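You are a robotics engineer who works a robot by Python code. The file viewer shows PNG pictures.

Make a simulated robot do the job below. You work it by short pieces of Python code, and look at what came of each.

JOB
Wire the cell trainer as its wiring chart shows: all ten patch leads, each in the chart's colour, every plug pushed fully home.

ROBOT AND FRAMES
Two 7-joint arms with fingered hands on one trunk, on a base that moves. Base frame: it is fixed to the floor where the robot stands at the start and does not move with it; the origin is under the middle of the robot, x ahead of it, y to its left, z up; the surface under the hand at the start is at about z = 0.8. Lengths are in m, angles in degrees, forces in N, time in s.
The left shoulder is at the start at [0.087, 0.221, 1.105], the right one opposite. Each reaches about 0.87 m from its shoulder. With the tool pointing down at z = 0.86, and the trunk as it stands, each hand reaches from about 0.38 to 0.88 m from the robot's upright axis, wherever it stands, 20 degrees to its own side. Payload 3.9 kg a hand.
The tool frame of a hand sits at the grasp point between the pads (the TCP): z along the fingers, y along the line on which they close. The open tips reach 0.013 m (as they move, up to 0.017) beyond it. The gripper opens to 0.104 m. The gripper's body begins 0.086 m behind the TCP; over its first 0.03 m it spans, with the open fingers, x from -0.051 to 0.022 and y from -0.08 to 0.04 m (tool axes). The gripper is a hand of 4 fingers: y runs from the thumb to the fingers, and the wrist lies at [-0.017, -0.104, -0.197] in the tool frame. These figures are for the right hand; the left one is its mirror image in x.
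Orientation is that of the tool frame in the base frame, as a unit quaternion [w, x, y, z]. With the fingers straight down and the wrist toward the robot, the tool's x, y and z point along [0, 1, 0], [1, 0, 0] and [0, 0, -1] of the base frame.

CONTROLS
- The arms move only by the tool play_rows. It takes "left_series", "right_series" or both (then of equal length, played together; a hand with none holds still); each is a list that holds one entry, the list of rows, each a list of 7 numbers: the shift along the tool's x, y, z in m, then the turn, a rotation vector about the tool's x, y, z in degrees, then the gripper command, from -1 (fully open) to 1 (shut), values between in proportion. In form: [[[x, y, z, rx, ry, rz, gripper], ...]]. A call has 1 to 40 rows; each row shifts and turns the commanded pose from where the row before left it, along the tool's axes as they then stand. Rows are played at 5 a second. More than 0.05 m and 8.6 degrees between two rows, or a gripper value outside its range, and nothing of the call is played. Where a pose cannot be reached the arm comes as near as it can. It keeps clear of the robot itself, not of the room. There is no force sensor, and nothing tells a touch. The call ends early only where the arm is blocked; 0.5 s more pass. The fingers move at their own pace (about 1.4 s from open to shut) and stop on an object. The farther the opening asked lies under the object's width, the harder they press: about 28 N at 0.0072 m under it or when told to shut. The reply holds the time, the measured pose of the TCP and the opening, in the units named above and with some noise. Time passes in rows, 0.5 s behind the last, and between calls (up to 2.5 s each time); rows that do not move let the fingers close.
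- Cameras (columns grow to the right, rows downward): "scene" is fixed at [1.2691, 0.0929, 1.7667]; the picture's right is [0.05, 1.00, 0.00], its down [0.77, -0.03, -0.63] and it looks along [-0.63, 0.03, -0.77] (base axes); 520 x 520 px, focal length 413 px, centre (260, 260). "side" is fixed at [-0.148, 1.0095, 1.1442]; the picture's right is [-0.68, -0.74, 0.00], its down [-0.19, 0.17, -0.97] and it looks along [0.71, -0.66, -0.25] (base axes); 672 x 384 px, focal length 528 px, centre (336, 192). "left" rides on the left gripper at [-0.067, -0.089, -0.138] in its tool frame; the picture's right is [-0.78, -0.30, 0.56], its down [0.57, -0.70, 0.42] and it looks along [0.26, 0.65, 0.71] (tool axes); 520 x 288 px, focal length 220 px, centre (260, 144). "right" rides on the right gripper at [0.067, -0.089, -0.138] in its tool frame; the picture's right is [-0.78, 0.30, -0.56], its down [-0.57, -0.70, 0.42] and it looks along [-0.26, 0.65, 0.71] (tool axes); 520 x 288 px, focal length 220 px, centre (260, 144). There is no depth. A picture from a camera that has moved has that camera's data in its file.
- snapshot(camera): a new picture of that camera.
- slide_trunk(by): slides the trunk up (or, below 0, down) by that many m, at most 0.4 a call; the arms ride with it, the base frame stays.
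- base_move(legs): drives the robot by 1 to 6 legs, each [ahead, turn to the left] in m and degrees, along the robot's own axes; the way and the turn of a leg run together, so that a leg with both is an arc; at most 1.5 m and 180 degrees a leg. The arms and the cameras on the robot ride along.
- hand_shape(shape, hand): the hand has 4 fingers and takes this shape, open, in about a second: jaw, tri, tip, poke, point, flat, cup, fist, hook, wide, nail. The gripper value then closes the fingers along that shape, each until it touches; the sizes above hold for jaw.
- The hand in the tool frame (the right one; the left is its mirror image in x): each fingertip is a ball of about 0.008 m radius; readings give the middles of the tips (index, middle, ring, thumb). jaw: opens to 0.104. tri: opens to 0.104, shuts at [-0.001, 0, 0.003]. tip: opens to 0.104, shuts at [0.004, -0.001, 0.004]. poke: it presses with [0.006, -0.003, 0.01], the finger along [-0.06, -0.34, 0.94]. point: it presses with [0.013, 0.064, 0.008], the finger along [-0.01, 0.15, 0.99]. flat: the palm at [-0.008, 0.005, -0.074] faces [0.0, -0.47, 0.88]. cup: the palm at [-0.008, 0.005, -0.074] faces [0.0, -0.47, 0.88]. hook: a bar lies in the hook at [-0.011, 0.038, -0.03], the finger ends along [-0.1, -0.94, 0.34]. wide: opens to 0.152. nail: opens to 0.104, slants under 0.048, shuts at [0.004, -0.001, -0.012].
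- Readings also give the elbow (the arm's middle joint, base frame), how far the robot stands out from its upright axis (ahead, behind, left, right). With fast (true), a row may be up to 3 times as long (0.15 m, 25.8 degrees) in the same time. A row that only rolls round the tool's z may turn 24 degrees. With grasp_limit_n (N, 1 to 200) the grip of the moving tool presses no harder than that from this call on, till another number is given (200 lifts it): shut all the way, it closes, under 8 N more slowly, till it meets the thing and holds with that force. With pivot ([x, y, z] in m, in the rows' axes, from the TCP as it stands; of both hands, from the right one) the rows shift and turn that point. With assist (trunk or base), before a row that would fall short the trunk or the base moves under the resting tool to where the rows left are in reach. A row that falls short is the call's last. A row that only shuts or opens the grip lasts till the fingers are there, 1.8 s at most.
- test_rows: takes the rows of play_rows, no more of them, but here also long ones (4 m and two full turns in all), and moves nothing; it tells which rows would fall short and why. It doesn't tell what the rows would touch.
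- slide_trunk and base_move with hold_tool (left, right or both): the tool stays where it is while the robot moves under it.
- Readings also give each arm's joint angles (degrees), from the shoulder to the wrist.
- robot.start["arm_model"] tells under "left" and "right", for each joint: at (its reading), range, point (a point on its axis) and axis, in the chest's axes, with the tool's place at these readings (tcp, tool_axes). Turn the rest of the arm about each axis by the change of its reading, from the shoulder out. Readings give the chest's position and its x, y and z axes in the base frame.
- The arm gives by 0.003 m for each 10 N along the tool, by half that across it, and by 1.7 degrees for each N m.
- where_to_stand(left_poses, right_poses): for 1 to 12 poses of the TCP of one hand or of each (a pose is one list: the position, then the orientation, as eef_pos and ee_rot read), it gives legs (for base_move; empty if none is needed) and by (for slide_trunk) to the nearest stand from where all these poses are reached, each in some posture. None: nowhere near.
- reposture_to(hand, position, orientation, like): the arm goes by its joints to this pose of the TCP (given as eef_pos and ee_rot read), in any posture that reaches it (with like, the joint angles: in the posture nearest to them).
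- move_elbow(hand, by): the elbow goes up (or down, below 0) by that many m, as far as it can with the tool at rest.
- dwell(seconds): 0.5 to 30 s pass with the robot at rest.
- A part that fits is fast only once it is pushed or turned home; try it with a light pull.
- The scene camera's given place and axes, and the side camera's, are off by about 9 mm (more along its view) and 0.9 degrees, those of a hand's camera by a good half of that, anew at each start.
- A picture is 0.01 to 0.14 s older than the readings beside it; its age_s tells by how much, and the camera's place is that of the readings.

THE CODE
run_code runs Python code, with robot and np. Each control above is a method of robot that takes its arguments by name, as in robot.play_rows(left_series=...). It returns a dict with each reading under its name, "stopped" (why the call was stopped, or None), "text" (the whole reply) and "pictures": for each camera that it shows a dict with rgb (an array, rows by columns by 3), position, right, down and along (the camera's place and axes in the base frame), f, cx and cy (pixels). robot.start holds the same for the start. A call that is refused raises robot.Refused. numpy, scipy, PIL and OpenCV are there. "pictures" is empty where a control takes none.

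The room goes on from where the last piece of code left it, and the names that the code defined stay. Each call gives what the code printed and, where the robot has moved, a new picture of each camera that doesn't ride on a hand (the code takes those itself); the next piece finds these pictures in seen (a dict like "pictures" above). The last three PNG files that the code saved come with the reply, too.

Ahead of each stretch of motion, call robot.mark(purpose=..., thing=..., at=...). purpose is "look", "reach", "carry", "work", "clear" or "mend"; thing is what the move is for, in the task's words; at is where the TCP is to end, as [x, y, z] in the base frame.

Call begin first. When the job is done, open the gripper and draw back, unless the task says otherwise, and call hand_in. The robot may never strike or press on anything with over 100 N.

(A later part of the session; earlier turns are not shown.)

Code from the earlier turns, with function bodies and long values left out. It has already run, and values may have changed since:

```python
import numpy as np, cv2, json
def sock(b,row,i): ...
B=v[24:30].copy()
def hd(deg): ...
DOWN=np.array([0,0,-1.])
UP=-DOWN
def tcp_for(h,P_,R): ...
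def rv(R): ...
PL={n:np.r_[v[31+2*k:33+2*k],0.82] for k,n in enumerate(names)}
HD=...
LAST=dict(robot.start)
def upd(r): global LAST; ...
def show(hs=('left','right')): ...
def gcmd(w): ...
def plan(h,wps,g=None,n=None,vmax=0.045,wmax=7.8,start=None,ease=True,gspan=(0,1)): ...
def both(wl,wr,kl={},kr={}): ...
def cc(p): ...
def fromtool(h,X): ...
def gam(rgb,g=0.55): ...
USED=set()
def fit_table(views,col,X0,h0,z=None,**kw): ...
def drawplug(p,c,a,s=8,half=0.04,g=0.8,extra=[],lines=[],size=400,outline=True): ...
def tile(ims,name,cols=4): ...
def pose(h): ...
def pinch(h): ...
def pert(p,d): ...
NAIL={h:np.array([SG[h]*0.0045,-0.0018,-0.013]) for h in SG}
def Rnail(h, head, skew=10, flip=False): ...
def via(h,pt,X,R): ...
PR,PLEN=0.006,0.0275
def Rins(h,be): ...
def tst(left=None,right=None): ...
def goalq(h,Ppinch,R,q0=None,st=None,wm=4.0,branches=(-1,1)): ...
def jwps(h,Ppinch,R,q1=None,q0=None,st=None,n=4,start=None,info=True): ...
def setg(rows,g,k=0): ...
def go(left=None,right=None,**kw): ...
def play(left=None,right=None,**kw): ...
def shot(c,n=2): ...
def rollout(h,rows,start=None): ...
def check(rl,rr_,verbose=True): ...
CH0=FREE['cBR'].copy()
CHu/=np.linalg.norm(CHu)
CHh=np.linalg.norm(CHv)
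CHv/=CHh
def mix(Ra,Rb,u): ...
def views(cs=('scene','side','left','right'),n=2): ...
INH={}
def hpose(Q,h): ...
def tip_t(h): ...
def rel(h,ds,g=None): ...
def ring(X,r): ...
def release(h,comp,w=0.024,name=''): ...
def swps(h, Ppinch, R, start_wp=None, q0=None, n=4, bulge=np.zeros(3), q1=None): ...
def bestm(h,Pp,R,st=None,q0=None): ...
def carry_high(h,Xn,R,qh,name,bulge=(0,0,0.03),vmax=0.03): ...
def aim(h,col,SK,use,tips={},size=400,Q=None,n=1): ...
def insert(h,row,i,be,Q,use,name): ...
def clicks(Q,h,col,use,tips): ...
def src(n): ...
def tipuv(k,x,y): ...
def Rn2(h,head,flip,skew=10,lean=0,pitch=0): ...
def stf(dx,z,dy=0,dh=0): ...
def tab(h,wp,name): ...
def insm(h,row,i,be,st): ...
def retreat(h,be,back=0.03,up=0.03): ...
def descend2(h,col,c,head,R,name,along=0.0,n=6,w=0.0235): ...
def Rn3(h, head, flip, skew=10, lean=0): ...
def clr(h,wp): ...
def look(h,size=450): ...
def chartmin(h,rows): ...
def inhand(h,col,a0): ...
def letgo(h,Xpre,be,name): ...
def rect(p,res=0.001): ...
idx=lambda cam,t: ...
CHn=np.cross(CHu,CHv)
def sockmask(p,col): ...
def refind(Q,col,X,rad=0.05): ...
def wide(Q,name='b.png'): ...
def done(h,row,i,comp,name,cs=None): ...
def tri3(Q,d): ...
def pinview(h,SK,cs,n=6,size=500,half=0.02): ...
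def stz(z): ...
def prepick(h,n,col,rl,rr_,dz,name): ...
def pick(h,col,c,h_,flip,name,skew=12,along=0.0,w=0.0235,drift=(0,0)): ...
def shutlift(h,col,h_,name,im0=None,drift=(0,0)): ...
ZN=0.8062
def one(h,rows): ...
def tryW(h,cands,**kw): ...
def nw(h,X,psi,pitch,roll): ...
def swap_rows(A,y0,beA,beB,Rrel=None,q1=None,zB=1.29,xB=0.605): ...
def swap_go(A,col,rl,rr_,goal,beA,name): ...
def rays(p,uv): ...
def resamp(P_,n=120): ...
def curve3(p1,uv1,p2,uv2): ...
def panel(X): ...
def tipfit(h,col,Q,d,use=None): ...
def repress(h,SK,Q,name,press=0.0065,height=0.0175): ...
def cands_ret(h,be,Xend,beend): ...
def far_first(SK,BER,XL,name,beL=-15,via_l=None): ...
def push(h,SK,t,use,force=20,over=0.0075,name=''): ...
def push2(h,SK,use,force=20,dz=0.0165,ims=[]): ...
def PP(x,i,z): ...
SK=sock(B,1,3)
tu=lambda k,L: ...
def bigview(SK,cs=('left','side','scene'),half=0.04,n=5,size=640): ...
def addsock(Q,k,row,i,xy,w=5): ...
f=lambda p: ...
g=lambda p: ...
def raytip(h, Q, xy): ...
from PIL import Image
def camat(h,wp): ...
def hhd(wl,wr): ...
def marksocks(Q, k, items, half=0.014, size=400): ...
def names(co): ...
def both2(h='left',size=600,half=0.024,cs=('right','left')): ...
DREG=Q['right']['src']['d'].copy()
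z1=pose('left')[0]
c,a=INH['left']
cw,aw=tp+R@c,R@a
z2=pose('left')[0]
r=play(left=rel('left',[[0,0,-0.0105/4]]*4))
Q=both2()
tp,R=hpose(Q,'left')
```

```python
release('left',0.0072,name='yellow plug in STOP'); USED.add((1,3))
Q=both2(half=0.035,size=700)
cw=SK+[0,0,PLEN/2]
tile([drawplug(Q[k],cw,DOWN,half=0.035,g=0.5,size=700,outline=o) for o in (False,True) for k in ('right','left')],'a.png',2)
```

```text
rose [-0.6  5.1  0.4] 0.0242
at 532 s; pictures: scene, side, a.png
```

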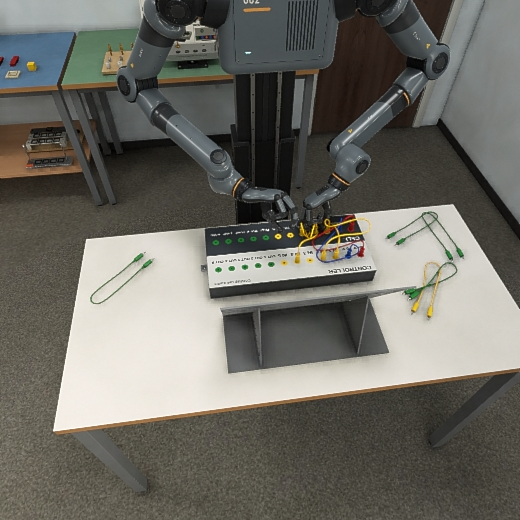

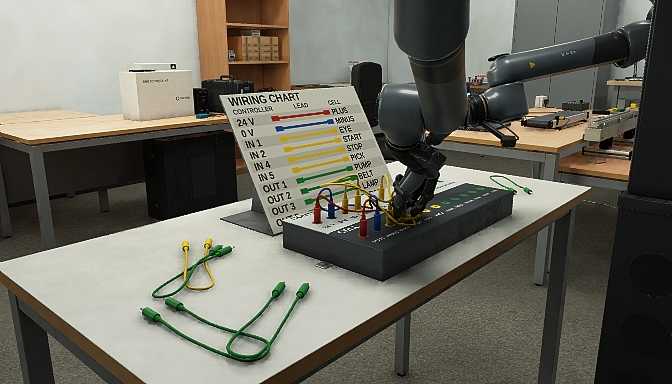

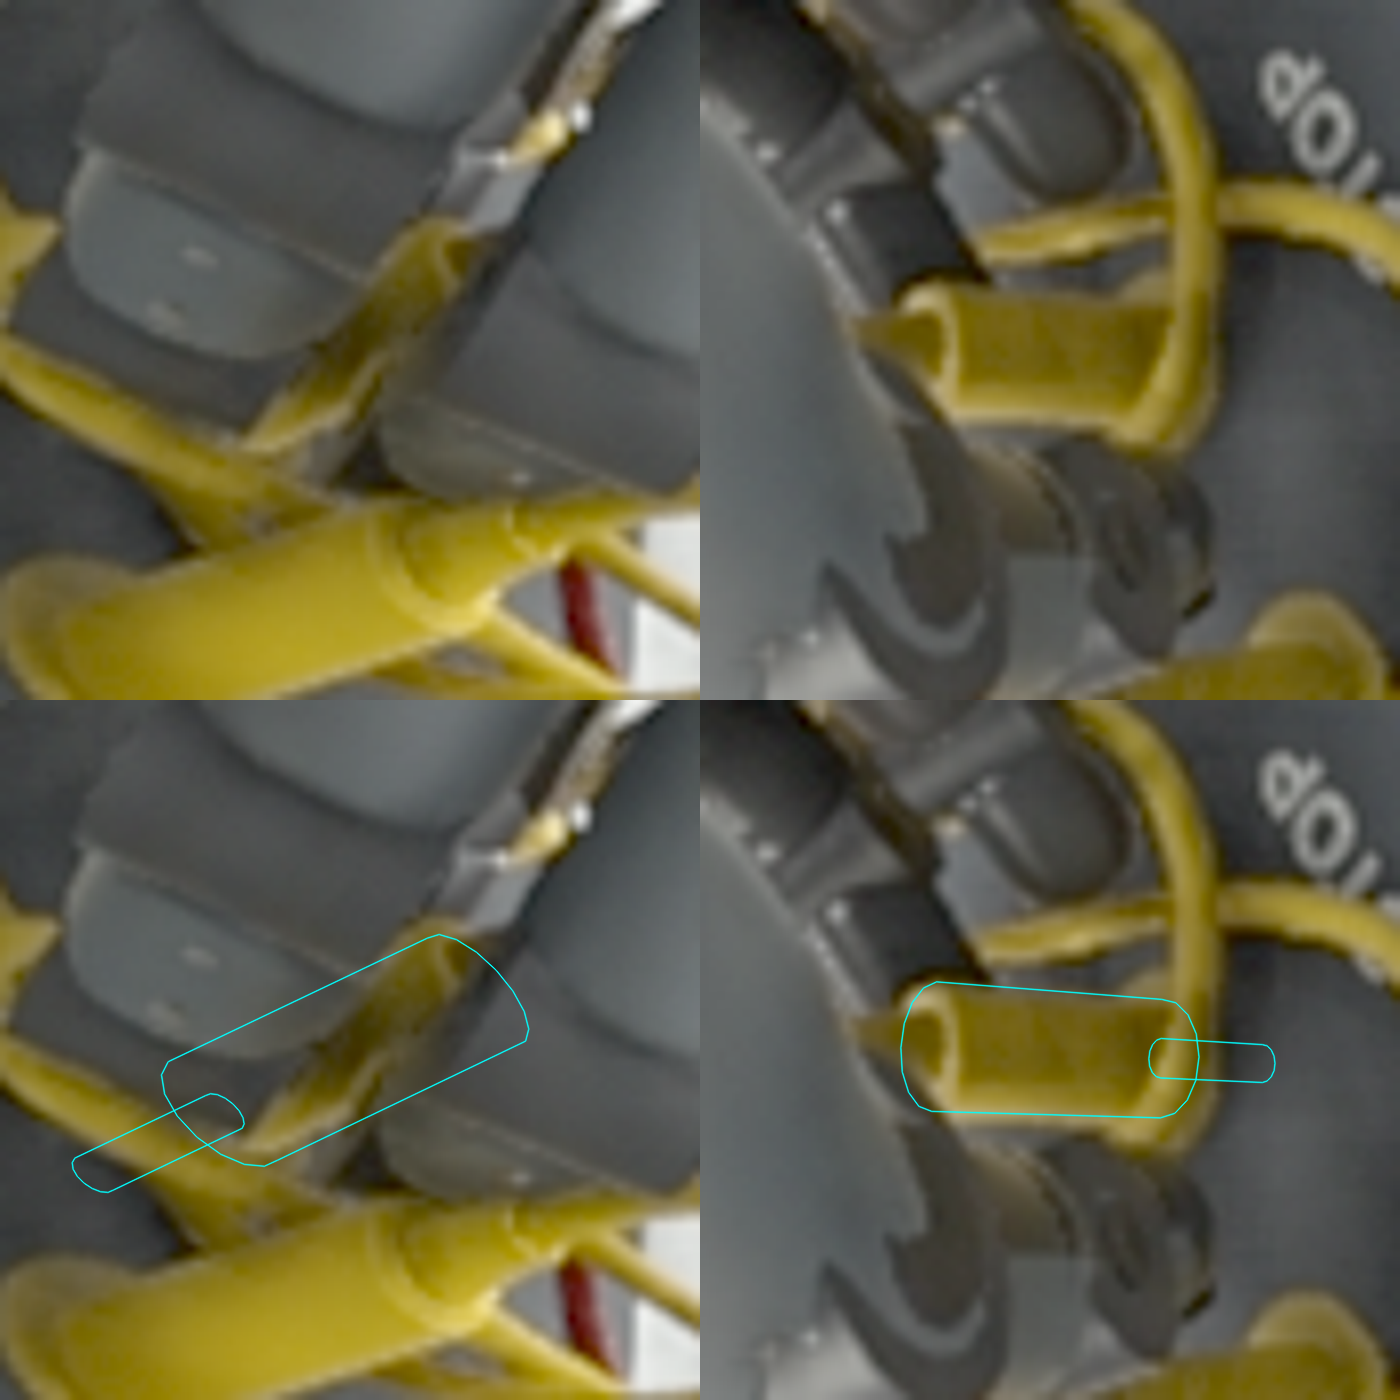

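```python
Qs=views(('scene','side'),n=6)
Xp=np.array([0.62,0.62,0.805])
tile([drawplug(Qs['scene'],Xp,DOWN,half=0.13,g=0.9,size=800,outline=False),drawplug(Qs['side'],Xp,DOWN,half=0.11,g=0.8,size=800,outline=False)],'a.png')
print(PL,HD); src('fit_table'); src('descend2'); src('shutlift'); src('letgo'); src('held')
```

```text
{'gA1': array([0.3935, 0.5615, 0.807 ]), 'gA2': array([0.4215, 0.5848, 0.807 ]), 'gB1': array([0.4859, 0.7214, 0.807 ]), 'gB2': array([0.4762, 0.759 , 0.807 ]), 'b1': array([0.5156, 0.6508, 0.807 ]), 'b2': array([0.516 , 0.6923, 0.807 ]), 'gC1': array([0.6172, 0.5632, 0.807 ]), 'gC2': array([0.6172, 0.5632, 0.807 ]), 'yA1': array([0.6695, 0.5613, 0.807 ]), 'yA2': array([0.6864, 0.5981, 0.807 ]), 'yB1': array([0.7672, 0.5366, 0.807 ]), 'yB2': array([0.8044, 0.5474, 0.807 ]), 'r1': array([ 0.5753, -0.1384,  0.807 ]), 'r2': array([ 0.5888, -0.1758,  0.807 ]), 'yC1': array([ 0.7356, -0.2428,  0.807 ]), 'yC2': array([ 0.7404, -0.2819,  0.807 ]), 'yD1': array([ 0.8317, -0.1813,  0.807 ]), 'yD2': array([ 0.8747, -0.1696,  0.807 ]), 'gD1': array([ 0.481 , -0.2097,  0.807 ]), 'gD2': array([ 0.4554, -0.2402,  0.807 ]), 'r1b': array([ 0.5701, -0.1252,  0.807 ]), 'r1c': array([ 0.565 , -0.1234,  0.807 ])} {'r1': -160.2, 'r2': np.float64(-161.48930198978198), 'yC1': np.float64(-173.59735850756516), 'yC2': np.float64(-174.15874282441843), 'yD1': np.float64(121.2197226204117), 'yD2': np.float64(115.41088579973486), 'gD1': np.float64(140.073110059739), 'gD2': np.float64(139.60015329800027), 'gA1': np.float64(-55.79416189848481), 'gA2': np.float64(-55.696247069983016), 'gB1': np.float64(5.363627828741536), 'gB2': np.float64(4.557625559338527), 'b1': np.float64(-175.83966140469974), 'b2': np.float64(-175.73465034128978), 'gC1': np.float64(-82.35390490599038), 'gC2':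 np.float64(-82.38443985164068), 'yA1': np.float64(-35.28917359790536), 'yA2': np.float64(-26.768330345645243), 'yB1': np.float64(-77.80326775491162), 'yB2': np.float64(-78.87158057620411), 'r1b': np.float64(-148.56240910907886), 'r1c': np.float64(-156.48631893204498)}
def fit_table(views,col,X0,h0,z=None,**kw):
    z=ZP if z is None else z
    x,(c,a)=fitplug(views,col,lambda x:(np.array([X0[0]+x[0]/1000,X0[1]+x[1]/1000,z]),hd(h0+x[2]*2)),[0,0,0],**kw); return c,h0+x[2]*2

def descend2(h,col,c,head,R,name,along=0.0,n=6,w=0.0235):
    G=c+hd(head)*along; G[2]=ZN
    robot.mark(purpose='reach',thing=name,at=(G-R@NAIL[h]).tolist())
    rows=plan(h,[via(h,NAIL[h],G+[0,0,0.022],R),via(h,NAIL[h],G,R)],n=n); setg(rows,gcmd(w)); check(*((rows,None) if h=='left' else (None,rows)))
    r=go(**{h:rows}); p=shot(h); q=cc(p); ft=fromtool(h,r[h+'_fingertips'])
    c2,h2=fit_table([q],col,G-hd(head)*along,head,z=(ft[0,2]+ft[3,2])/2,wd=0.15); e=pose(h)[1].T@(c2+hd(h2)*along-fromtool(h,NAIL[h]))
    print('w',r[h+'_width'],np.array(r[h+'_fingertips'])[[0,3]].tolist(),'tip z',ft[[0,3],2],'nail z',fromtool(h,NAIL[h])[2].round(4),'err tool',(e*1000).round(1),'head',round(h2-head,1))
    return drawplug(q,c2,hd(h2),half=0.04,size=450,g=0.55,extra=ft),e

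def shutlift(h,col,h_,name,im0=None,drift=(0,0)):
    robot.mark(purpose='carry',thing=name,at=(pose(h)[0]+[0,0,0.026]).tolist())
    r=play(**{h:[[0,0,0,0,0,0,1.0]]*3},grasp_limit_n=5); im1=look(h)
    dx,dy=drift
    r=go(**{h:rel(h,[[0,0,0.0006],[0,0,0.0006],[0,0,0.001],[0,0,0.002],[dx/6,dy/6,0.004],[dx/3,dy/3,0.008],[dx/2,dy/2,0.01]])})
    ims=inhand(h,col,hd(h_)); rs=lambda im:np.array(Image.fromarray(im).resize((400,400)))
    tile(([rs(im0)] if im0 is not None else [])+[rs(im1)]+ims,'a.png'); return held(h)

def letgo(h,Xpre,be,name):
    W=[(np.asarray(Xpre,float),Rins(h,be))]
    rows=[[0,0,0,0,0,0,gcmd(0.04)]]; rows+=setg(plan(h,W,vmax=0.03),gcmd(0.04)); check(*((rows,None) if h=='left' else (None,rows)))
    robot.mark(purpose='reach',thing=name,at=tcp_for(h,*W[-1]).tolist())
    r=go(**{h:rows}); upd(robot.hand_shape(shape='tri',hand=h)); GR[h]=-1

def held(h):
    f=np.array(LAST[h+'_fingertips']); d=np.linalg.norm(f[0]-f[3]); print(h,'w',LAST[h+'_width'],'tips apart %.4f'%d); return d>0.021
at 532 s; pictures: a.png
```

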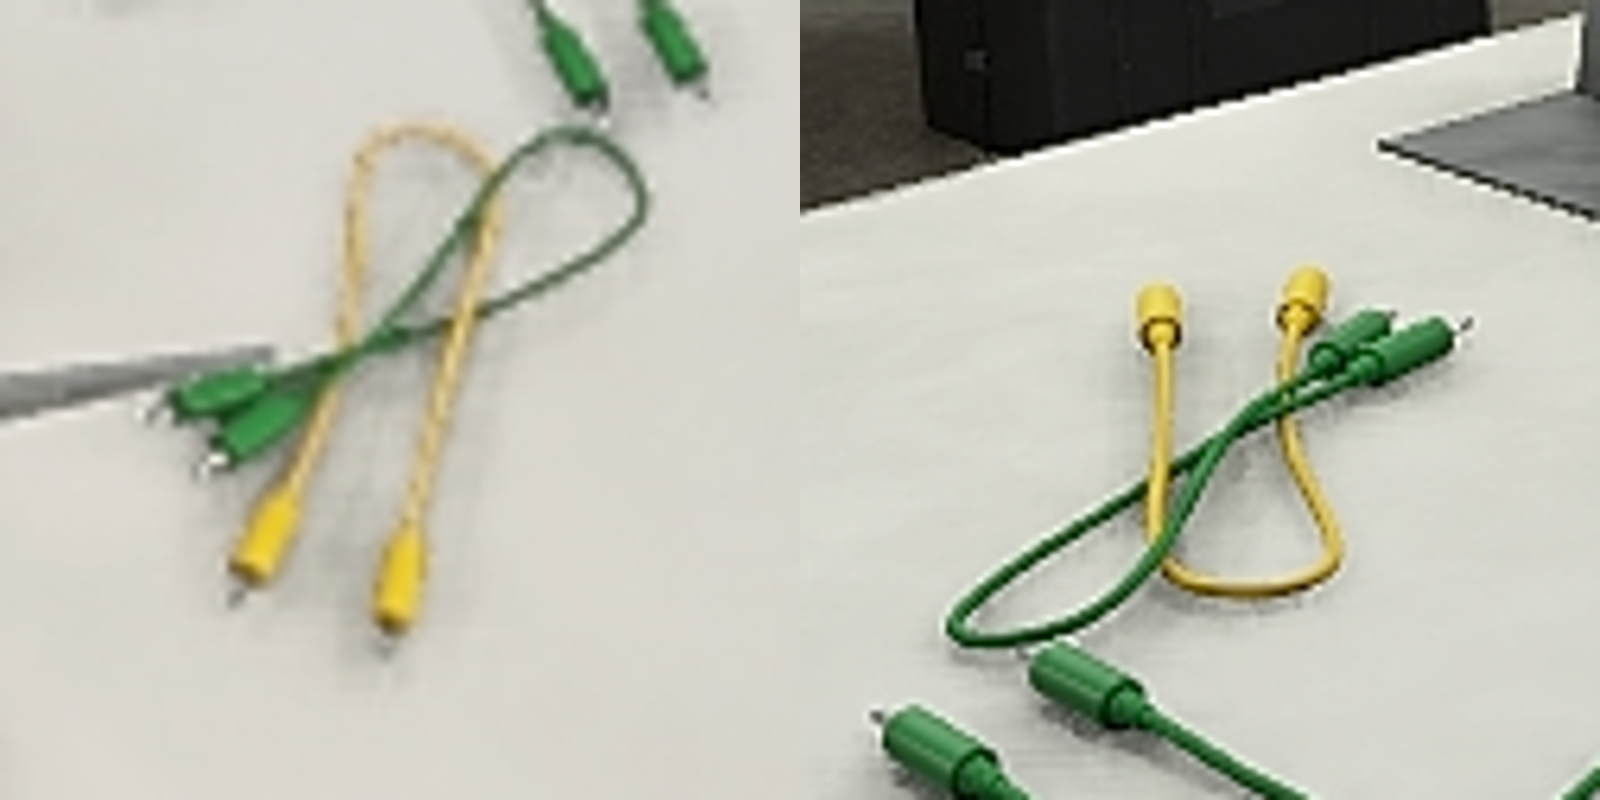

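```python
V2=[Qs['scene'],Qs['side']]
PL['gC2']=np.array([0.632,0.570,0.807]); HD['gC2']=-58
ims=[]
for n_,col_ in (('yA1','yellow'),('yA2','yellow'),('gC1','green'),('gC2','green')):
    c,h_=fit_table(V2,col_,PL[n_],HD[n_]); print(n_,c,h_)
    ims+=[drawplug(v,c,hd(h_),half=0.04,size=350) for v in V2]
    if n_[0]=='y': PL[n_],HD[n_]=c,h_
tile(ims,'a.png',4)
for n_ in ('yA1','yA2'):
  for fl in (False,True):
    for sk in (-20,-12,-6,0,6,12):
        wp=via('left',NAIL['left'],np.r_[PL[n_][:2],ZN],Rnail('left',HD[n_],sk,fl)); R=wp[1]
        print(n_,fl,sk,'psi %.0f'%np.degrees(np.arctan2(R[1,1],R[0,1])),clr('left',wp),[bestm('left',*wp,st=stz(z_))[1] for z_ in (1.25,1.3,1.35,1.44)])
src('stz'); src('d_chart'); print(CH0,CHu,CHv,CHn,CHh)
```

```text
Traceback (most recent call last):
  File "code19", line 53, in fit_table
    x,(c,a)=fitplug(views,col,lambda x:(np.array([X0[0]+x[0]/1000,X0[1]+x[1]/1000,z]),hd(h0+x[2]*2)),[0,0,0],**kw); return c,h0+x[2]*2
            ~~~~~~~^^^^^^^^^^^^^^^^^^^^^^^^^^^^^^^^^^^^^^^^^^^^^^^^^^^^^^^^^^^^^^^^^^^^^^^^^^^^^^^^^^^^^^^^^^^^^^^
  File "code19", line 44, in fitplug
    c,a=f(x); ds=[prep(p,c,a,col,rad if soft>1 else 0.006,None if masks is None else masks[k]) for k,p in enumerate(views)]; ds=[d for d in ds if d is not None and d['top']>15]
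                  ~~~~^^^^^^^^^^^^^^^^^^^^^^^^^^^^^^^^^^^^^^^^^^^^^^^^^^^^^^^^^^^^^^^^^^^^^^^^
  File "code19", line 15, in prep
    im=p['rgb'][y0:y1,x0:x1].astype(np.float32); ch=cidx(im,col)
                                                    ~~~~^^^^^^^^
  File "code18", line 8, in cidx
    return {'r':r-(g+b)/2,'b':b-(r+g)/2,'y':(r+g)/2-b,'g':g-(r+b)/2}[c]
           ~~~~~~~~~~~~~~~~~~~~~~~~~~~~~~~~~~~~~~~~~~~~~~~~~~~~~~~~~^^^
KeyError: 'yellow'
at 532 s; pictures: none, as the robot has not moved
```

```python
ims=[]
for n_,col_ in (('yA1','y'),('yA2','y'),('gC1','g'),('gC2','g')):
    c,h_=fit_table(V2,col_,PL[n_],HD[n_]); print(n_,c,h_)
    ims+=[drawplug(v,c,hd(h_),half=0.04,size=350) for v in V2]
    if n_[0]=='y': PL[n_],HD[n_]=c,h_
tile(ims,'a.png',4)
for n_ in ('yA1','yA2'):
  for fl in (False,True):
    for sk in (-20,-12,-6,0,6,12):
        wp=via('left',NAIL['left'],np.r_[PL[n_][:2],ZN],Rnail('left',HD[n_],sk,fl)); R=wp[1]
        print(n_,fl,sk,'psi %.0f'%np.degrees(np.arctan2(R[1,1],R[0,1])),clr('left',wp),[bestm('left',*wp,st=stz(z_))[1] for z_ in (1.25,1.3,1.35,1.44)])
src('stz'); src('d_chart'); print(CH0,CHu,CHv,CHn,CHh)
```

```text
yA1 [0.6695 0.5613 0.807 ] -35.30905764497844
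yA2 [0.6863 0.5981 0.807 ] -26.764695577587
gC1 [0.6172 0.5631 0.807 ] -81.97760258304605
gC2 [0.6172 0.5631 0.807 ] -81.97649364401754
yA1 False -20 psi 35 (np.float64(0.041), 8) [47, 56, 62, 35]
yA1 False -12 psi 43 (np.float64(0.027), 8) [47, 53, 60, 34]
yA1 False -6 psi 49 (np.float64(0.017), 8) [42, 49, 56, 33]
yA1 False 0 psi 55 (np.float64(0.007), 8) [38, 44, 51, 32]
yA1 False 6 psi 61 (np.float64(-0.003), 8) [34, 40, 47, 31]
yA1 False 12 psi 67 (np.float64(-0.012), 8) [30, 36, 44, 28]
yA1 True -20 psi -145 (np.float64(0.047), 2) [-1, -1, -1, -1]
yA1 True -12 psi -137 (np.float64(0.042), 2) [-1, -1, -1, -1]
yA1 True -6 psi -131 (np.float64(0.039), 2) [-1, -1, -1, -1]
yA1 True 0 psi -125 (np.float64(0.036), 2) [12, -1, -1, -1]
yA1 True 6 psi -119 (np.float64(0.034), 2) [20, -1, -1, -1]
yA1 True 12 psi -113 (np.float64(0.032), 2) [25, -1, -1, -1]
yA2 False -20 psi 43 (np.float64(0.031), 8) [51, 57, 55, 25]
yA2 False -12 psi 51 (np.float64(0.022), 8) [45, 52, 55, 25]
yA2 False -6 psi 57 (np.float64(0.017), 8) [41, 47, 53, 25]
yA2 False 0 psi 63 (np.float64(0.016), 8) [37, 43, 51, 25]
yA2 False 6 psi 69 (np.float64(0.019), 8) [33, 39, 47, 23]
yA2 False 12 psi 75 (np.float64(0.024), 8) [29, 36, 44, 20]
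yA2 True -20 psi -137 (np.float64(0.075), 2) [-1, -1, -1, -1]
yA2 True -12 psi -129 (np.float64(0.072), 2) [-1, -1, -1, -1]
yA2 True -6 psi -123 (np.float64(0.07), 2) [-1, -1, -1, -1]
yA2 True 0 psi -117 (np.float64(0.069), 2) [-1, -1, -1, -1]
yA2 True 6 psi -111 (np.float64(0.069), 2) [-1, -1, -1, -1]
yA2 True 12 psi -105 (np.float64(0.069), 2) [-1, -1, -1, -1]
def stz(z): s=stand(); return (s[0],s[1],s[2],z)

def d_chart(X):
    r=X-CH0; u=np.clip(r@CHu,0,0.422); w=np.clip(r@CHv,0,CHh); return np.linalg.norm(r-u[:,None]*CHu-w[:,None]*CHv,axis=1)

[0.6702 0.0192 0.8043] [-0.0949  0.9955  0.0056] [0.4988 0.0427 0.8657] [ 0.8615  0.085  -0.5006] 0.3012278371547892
at 532 s; pictures: a.png
```

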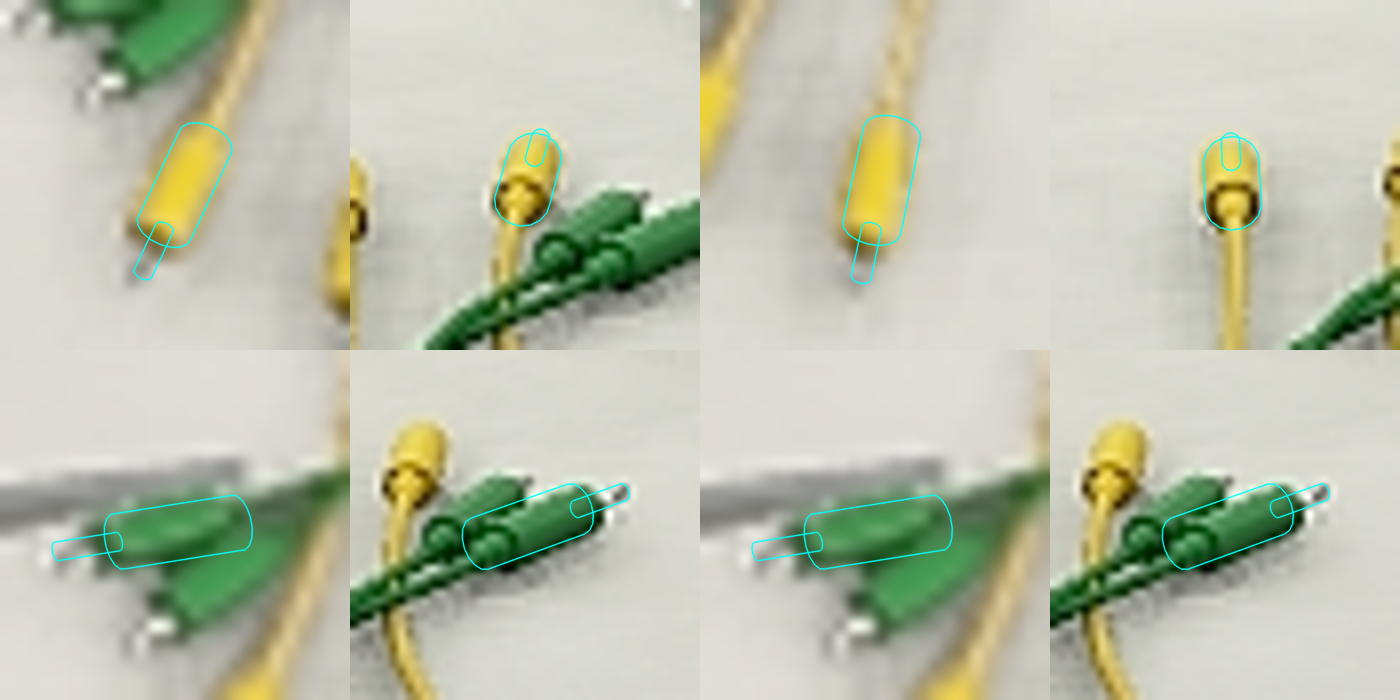

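```python
P0_=pinch('left')-[0,0.004,0]; R=pose('left')[1]; n_=hd(5)
wh=via('left',NAIL['left'],PL['yA2']+[0,0,0.045],Rnail('left',HD['yA2'],10)); print(goalq('left',*wh)[1:])
Wj=jwps('left',*wh,n=4,info=False)
for w in Wj: print(w[0].round(3))
W=[(P0_+[0,0,0.018],R),(P0_-n_*0.02+[0,0,0.055],R),(P0_-n_*0.02+[0,0.02,0.105],mix(R,Wj[0][1],0.4)),(np.array([0.44,0.39,1.02]),Wj[0][1])]
rl=plan('left',W,vmax=0.028); print(check(rl,[])[:2],tst(rl,None))
```

```text
(array([ 28.0938,  29.555 , -56.    ,  49.4005,   9.4124, -61.7671, 114.6113]), np.float64(47.40049791717445))
[0.478 0.391 0.814]
[0.546 0.466 0.793]
[0.618 0.535 0.802]
[0.681 0.603 0.835]
rows 10 hand-hand min 0.019 env min 0.014 tcp dist 0.153..0.205 end 0.205
(np.float64(0.01924073578207841), np.float64(0.013670922453802099)) ok
at 532 s; pictures: scene, side
```

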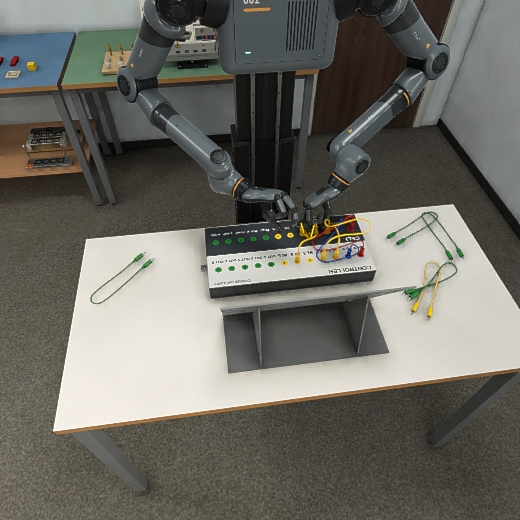

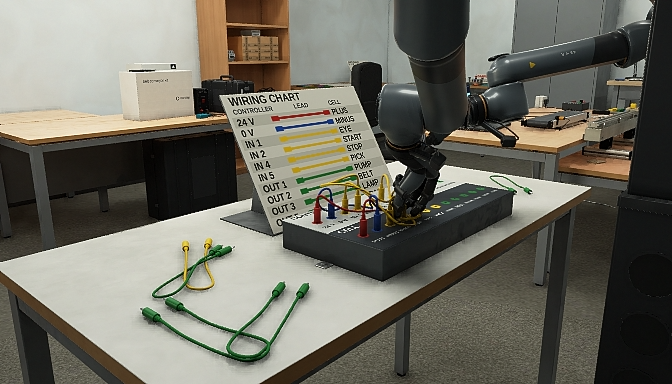

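```python
P0_=pinch('left')+[0,0.001,0]
W=[(P0_+[0,0,0.018],R),(P0_-n_*0.02+[0,0.004,0.055],R),(P0_-n_*0.025+[0,0.04,0.105],mix(R,Wj[0][1],0.3)),(np.array([0.44,0.41,1.02]),Wj[0][1])]
rl=plan('left',W,vmax=0.028); print(check(rl,[])[:2])
robot.mark(purpose='clear',thing='yellow plug in STOP',at=tcp_for('left',*W[-1]).tolist())
r=go(rl,None); show()
Q=views(('right','side'),n=4); p=Q['right']['src']; p['d']=DREG; q=pert(cc(p),DREG); q['src']=p; Q['right']=q
tile([drawplug(Q[k],sock(B,1,i)+[0,0,PLEN/2],DOWN,half=0.03,g=0.55,size=450,outline=o) for o in (False,True) for k,i in (('right',3),('right',4),('right',2),('side',3))],'a.png',4)
Image.fromarray(gam(Q['right']['rgb'],0.7)).resize((1560,864),Image.BICUBIC).save('b.png')
```

```text
rows 10 hand-hand min 0.039 env min 0.015 tcp dist 0.159..0.223 end 0.223
(np.float64(0.03880100555584904), np.float64(0.014545096713760381))
t 534.9 stand [0.1466 0.1708 5.5778 1.4419]
left pinch [0.4432 0.4052 1.02  ] a [-0.584 -0.254 -0.771] n [ 0.541  0.586 -0.603] w 0.0227 q [ -6.  79. -50. 143.  19. -46.  13.]
right pinch [0.508  0.2013 0.9719] a [-0.148  0.61  -0.779] n [ 0.983  0.004 -0.184] w 0.0239 q [ -22.   35.  -37.  116.  117.  -10. -133.]
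at 535 s; pictures: scene, side, a.png, b.png
```

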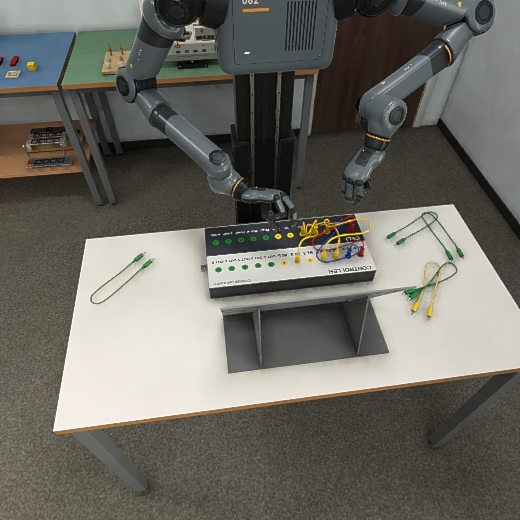

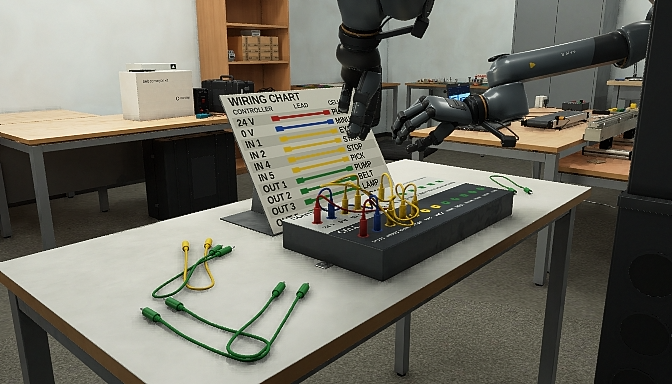

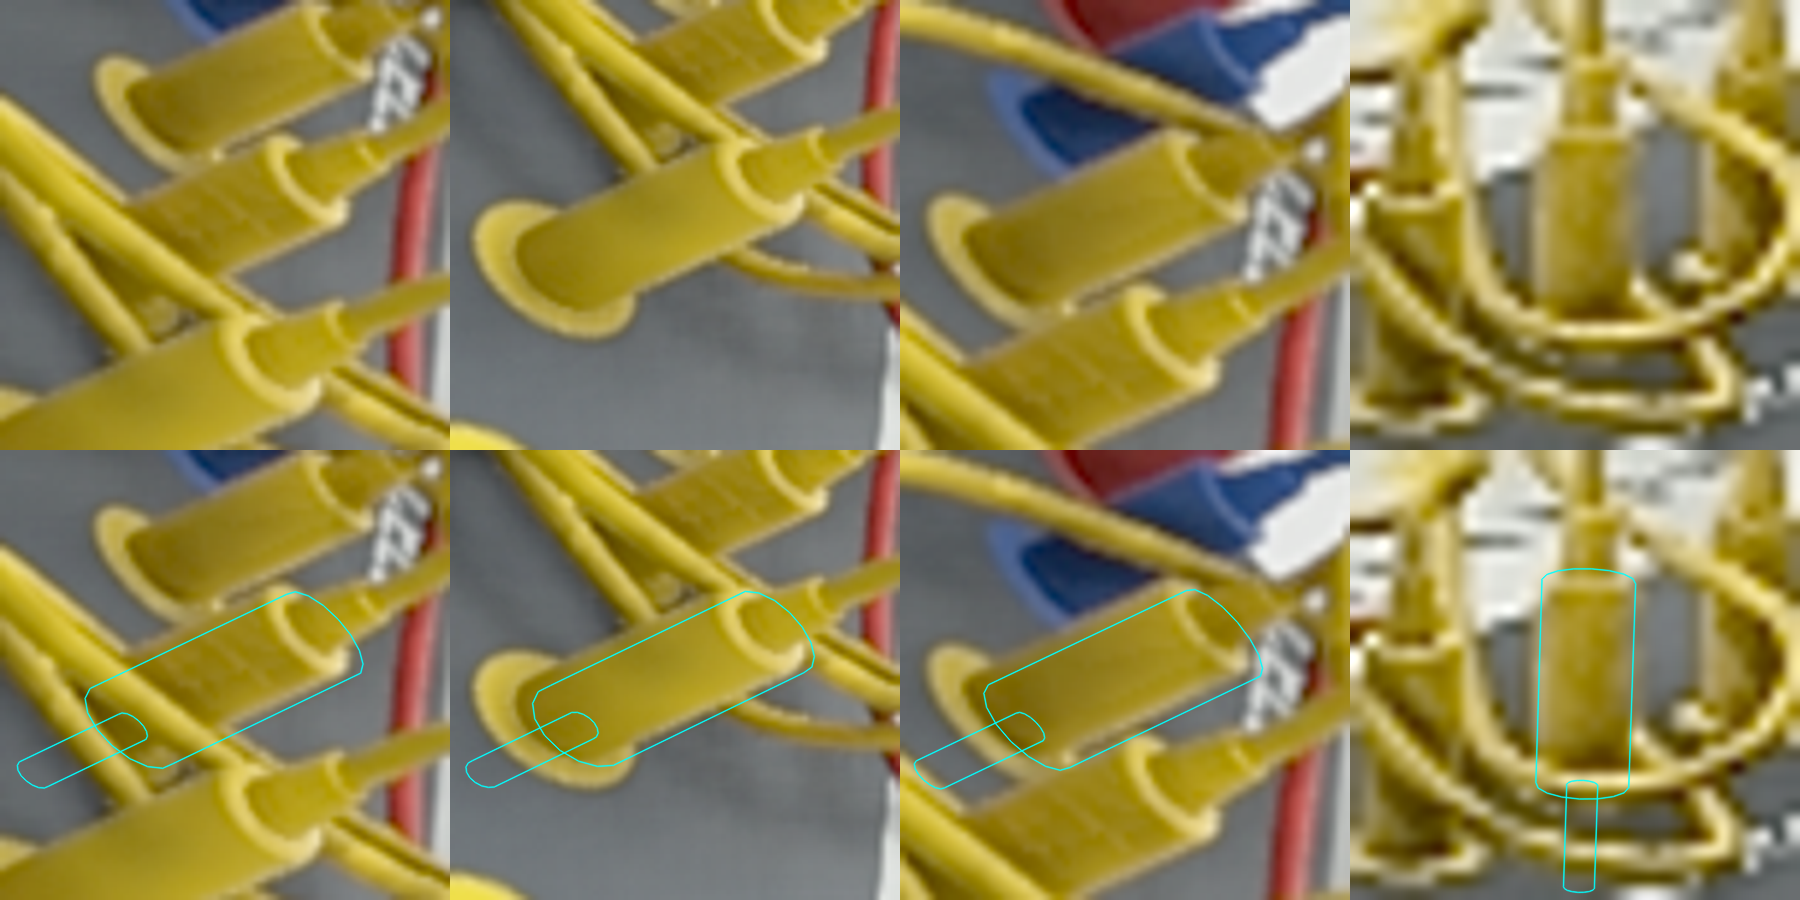

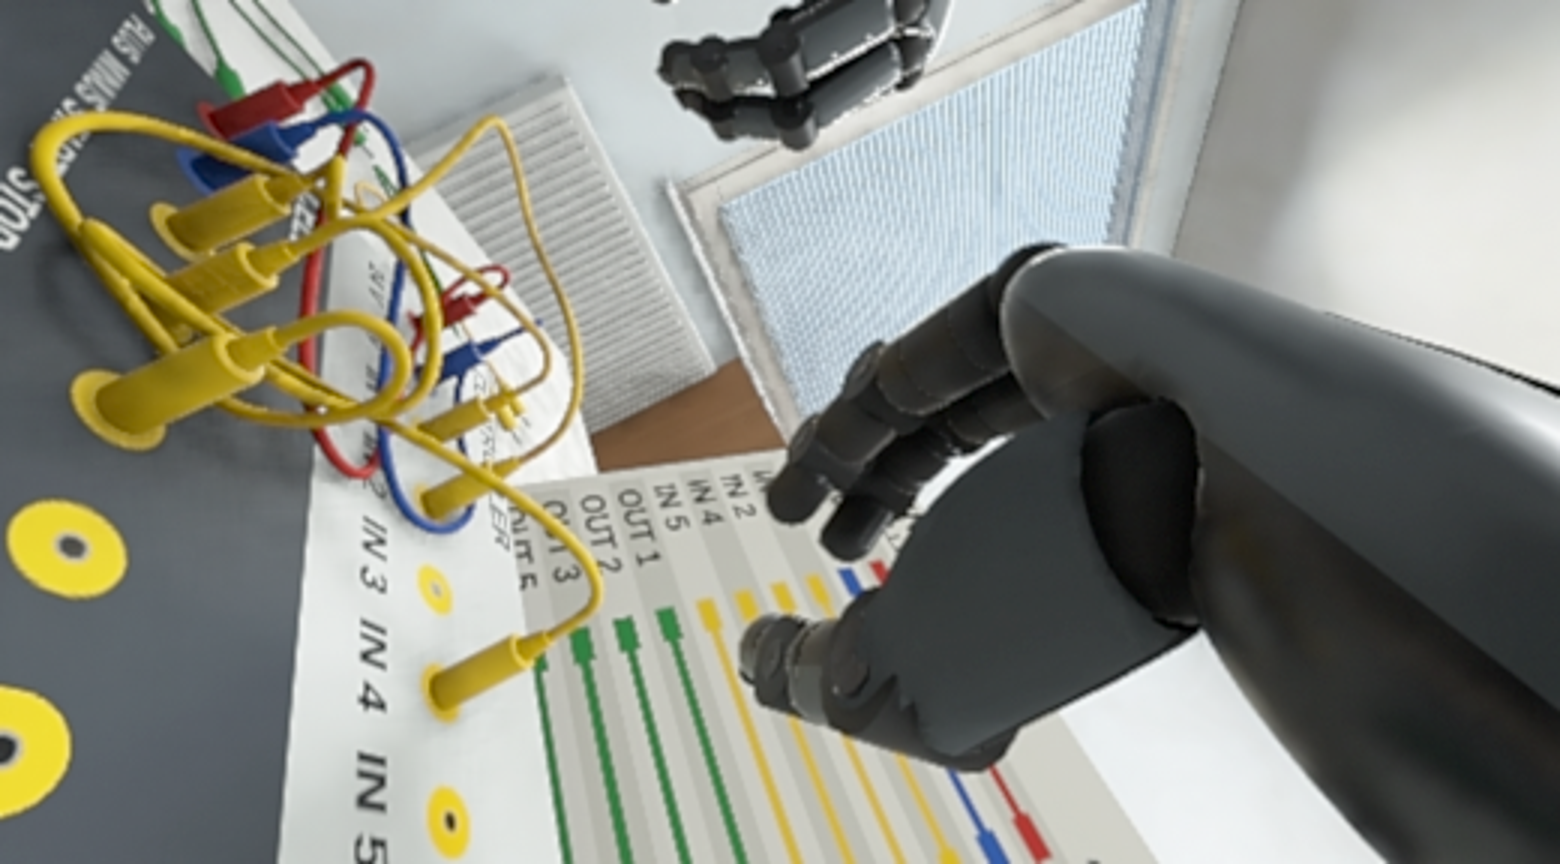

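```python
wh=via('left',NAIL['left'],PL['yA2']+[0,0,0.045],Rnail('left',HD['yA2'],10))
Wl=swps('left',*wh,n=4,bulge=np.array([-0.01,0.03,0.05]))
Wr=[(np.array([0.52,0.19,1.03]),mix(pose('right')[1],Rins('right',25),0.4)),(np.array([0.54,0.18,1.115]),Rins('right',25))]
rl,rr_=both(Wl,Wr,dict(vmax=0.04),dict(vmax=0.03)); print(check(rl,rr_)[:2],chartmin('left',rl),tst(rl,rr_))
print([np.round(p_,3).tolist() for p_,_ in rollout('left',rl)])
```

```text
left goal q [ 29.  31. -60.  50.  12. -61. 116.]
rows 18 hand-hand min 0.098 env min 0.019 tcp dist 0.228..0.527 end 0.527
(np.float64(0.09833543866022856), np.float64(0.018968407721672426)) 0.019 ok
[[0.448, 0.414, 1.023], [0.459, 0.431, 1.022], [0.471, 0.447, 1.02], [0.484, 0.462, 1.018], [0.496, 0.477, 1.014], [0.509, 0.491, 1.009], [0.523, 0.505, 1.002], [0.537, 0.518, 0.992], [0.551, 0.53, 0.982], [0.566, 0.542, 0.971], [0.581, 0.553, 0.958], [0.596, 0.563, 0.942], [0.612, 0.572, 0.926], [0.629, 0.58, 0.908], [0.646, 0.588, 0.887], [0.664, 0.595, 0.864], [0.676, 0.599, 0.848], [0.683, 0.601, 0.839]]
at 535 s; pictures: scene, side
```

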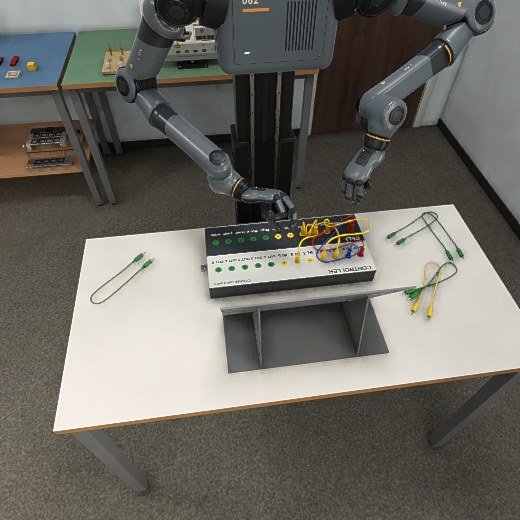

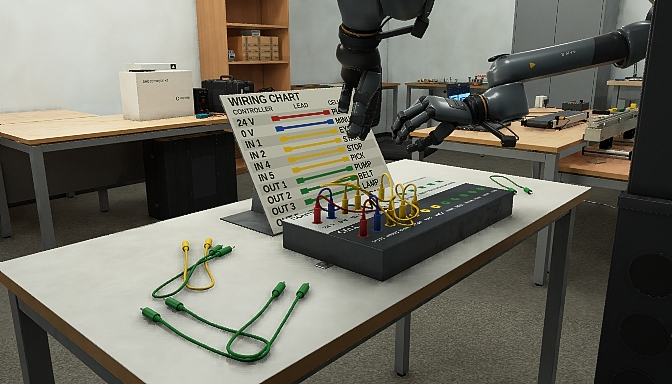

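```python
c,h_=prepick('left','yA2','y',rl,rr_,0,'last yellow lead')
qs=cc(shot('side',4)); ft=fromtool('left',LAST['left_fingertips']); print(np.array(LAST['left_fingertips']))
dz=fromtool('left',NAIL['left'])[2]-ZN; print(dz)
im=drawplug(qs,PL['yA2']+[0,0,0.04],DOWN,half=0.08,size=900,g=0.6,outline=False,extra=list(ft),lines=[[PL[k_]+[0,0,dz]+0.006*(np.cos(t_)*hd(HD[k_]+90)+np.sin(t_)*UP) for t_ in np.linspace(0,6.3,20)] for k_ in ('yA1','yA2')])
tile([im],'b.png')
```

```text
t 540.5 stand [0.1469 0.1713 5.5721 1.4415]
left pinch [0.6804 0.6013 0.8338] a [ 0.71  -0.215 -0.671] n [-0.641  0.2   -0.741] w 0.0272 q [ 24.  23. -40.  47.  -3. -61. 107.]
right pinch [0.5423 0.1779 1.1143] a [-0.003 -0.001 -1.   ] n [ 0.907  0.42  -0.003] w 0.0239 q [  88.   70. -114.  141.  165.   23. -144.]
[0.6894 0.5935 0.807 ] -25.79377088923028 was [0.6863 0.5981 0.807 ] -26.764695577587
[[-0.009   0.021  -0.0117]
 [ 0.0109 -0.0035 -0.0461]
 [ 0.0301 -0.0072 -0.0545]
 [-0.0008 -0.0219 -0.0127]]
0.04452995010939842
at 541 s; pictures: scene, side, a.png, b.png
```

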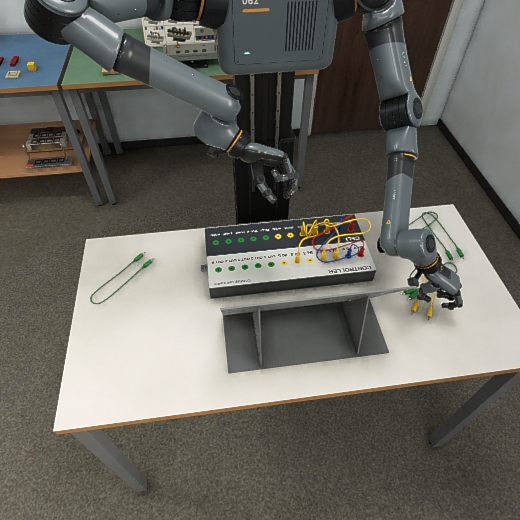

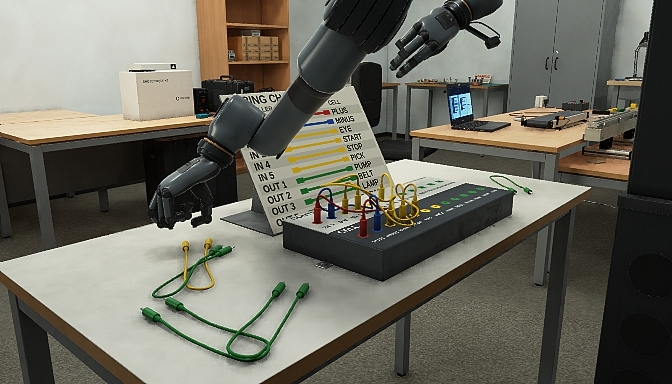

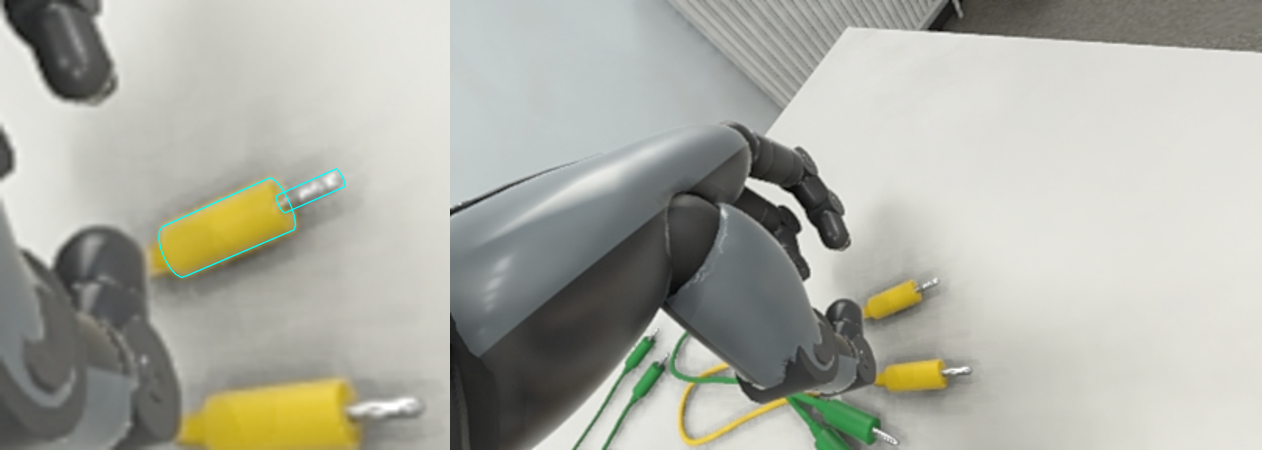

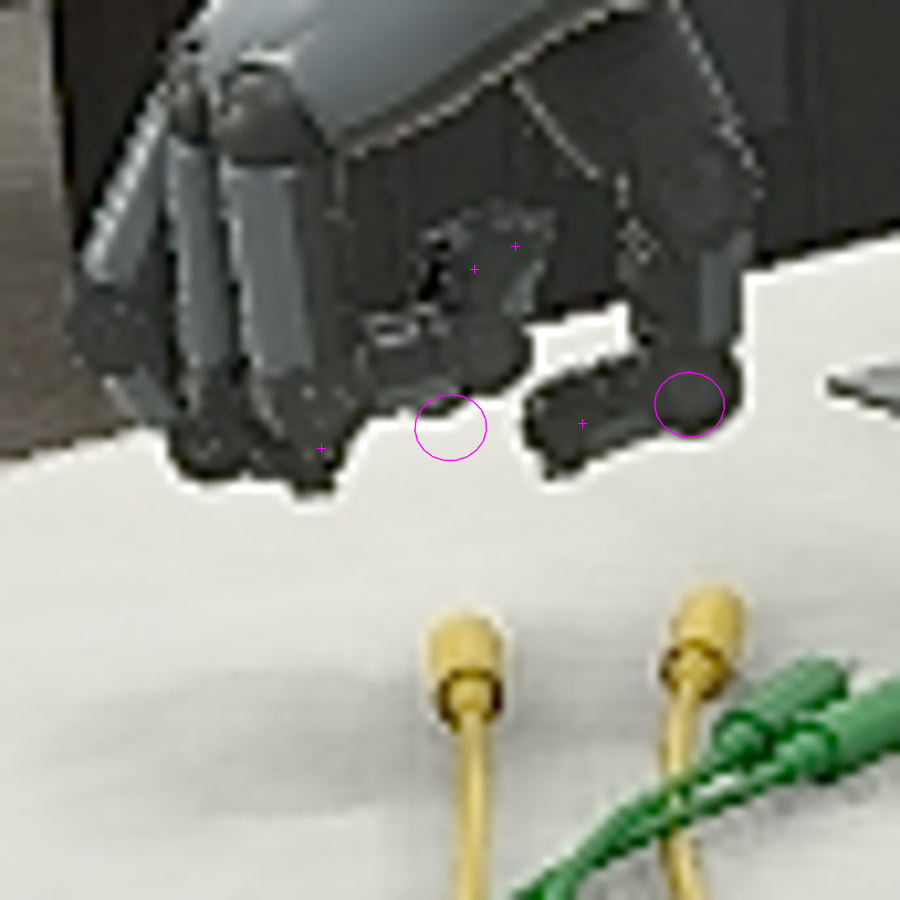

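```python
def sweepdown(h,col,c,h_,R,name,S=0.019,w=0.0235,along=0.0):
    u=R[:,1]*[1,1,0]; u/=np.linalg.norm(u); G=c+hd(h_)*along; G[2]=ZN
    pts=[(0,0.022),(0.2,0.0125),(0.42,0.009),(0.63,0.0055),(0.84,0.0015),(1,0)]
    W=[via(h,NAIL[h],G+u*S*a_+[0,0,b_],R) for a_,b_ in pts]
    rows=plan(h,W[:1],n=3,ease=False); st_=rollout(h,rows)[-1]
    for w_ in W[1:]:
        rows+=plan(h,[w_],n=1,start=st_,ease=False); st_=rollout(h,rows)[-1]
    setg(rows,gcmd(w)); check(*((rows,None) if h=='left' else (None,rows)))
    robot.mark(purpose='reach',thing=name,at=st_[0].tolist())
    r=go(**{h:rows}); q=cc(shot(h,3)); ft=fromtool(h,r[h+'_fingertips'])
    c2,h2=fit_table([q],col,c+u*(S-0.005),h_+5,z=(ft[0,2]+ft[3,2])/2,wd=0.15); e=pose(h)[1].T@(c2+hd(h2)*along-fromtool(h,NAIL[h]))
    print('w',r[h+'_width'],np.array(r[h+'_fingertips'])[[0,3]].tolist(),'tip z',ft[[0,3],2],'nail z',fromtool(h,NAIL[h])[2].round(4),'err tool',(e*1000).round(1),'head',round(h2,1),'give',np.degrees(rv(R.T@pose(h)[1])).round(2))
    im=drawplug(q,c2,hd(h2),half=0.05,size=450,g=0.55,extra=ft); tile([im,np.array(Image.fromarray(gam(q['rgb'],0.7)).resize((812,450)))],'a.png'); return c2,h2,e,im
Rp=Rnail('left',h_,skew=14); print(clr('left',via('left',NAIL['left'],np.r_[c[:2],ZN],Rp)))
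c2,h2,e,im0=sweepdown('left','y',c,h_,Rp,'last yellow lead'); show()
```

```text
(np.float64(0.025), 8)
rows 8 hand-hand min 0.263 env min -0.027 tcp dist 0.531..0.565 end 0.565
NOT PLAYED [('left hand would fall short', 'row 7 (row 7: the arm is stretched; short by 0.004 m and 0.0 degrees; the last pose is in reach with the trunk moved by -0.1 m; with assist the robot looks for a place from which the rows are in reach)')]
Traceback (most recent call last):
  File "code242", line 15, in <module>
    c2,h2,e,im0=sweepdown('left','y',c,h_,Rp,'last yellow lead'); show()
                ~~~~~~~~~^^^^^^^^^^^^^^^^^^^^^^^^^^^^^^^^^^^^^^^
  File "code242", line 10, in sweepdown
    r=go(**{h:rows}); q=cc(shot(h,3)); ft=fromtool(h,r[h+'_fingertips'])
  File "code47", line 7, in go
    if s!='ok': print('NOT PLAYED',s); raise RuntimeError('short')
                                       ^^^^^^^^^^^^^^^^^^^^^^^^^^^
RuntimeError: short
at 541 s; pictures: scene, side
```

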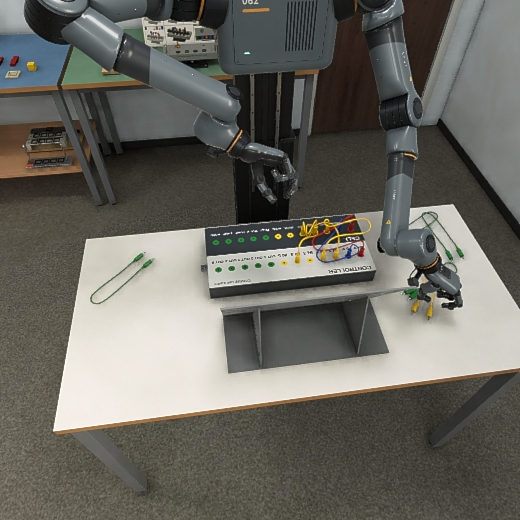

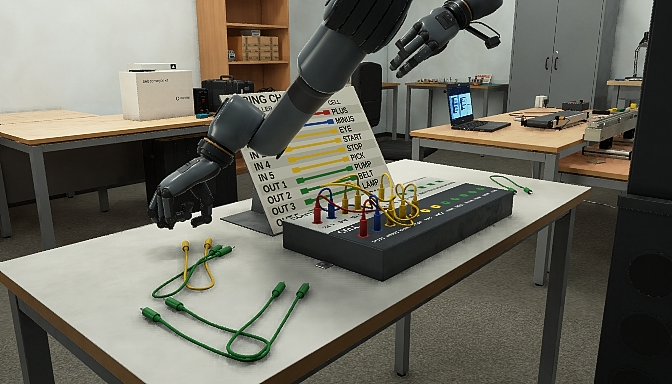

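```python
robot.mark(purpose='reach',thing='last yellow lead',at=pose('left')[0].tolist())
upd(robot.slide_trunk(by=-0.07,hold_tool='left')); show()
q=cc(shot('left',3)); c,h_=fit_table([q],'y',c,h_); print(c,h_)
Rp=Rnail('left',h_,skew=14)
c2,h2,e,im0=sweepdown('left','y',c,h_,Rp,'last yellow lead'); show()
```

```text
t 542.3 stand [0.1479 0.1709 5.5778 1.3727]
left pinch [0.6804 0.6017 0.8339] a [ 0.71  -0.215 -0.671] n [-0.64   0.2   -0.741] w 0.0272 q [ 19.  30. -35.  68.  -1. -74. 102.]
right pinch [0.5424 0.1791 1.0467] a [-0.002  0.003 -1.   ] n [ 0.908  0.419 -0.001] w 0.0239 q [  88.   69. -115.  141.  164.   23. -143.]
[0.6893 0.5935 0.807 ] -26.0206363957645
rows 8 hand-hand min 0.244 env min -0.027 tcp dist 0.497..0.529 end 0.529
w 0.0236 [[-0.0087, 0.0181, -0.0123], [-0.0001, -0.0208, -0.0127]] tip z [0.8073 0.8079] nail z 0.8081 err tool [-3.1 -5.6  0.5] head -22.8 give [ 0.18  0.09 -0.16]
t 544.4 stand [0.1477 0.1705 5.5721 1.3727]
left pinch [0.6873 0.6159 0.7911] a [ 0.726 -0.155 -0.67 ] n [-0.656  0.135 -0.742] w 0.0236 q [ 25.  25. -37.  50.  -1. -67. 107.]
right pinch [0.5415 0.1793 1.0478] a [-0.001  0.004 -1.   ] n [0.908 0.419 0.001] w 0.0239 q [  88.   69. -115.  141.  164.   23. -143.]
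at 545 s; pictures: scene, side, a.png
```

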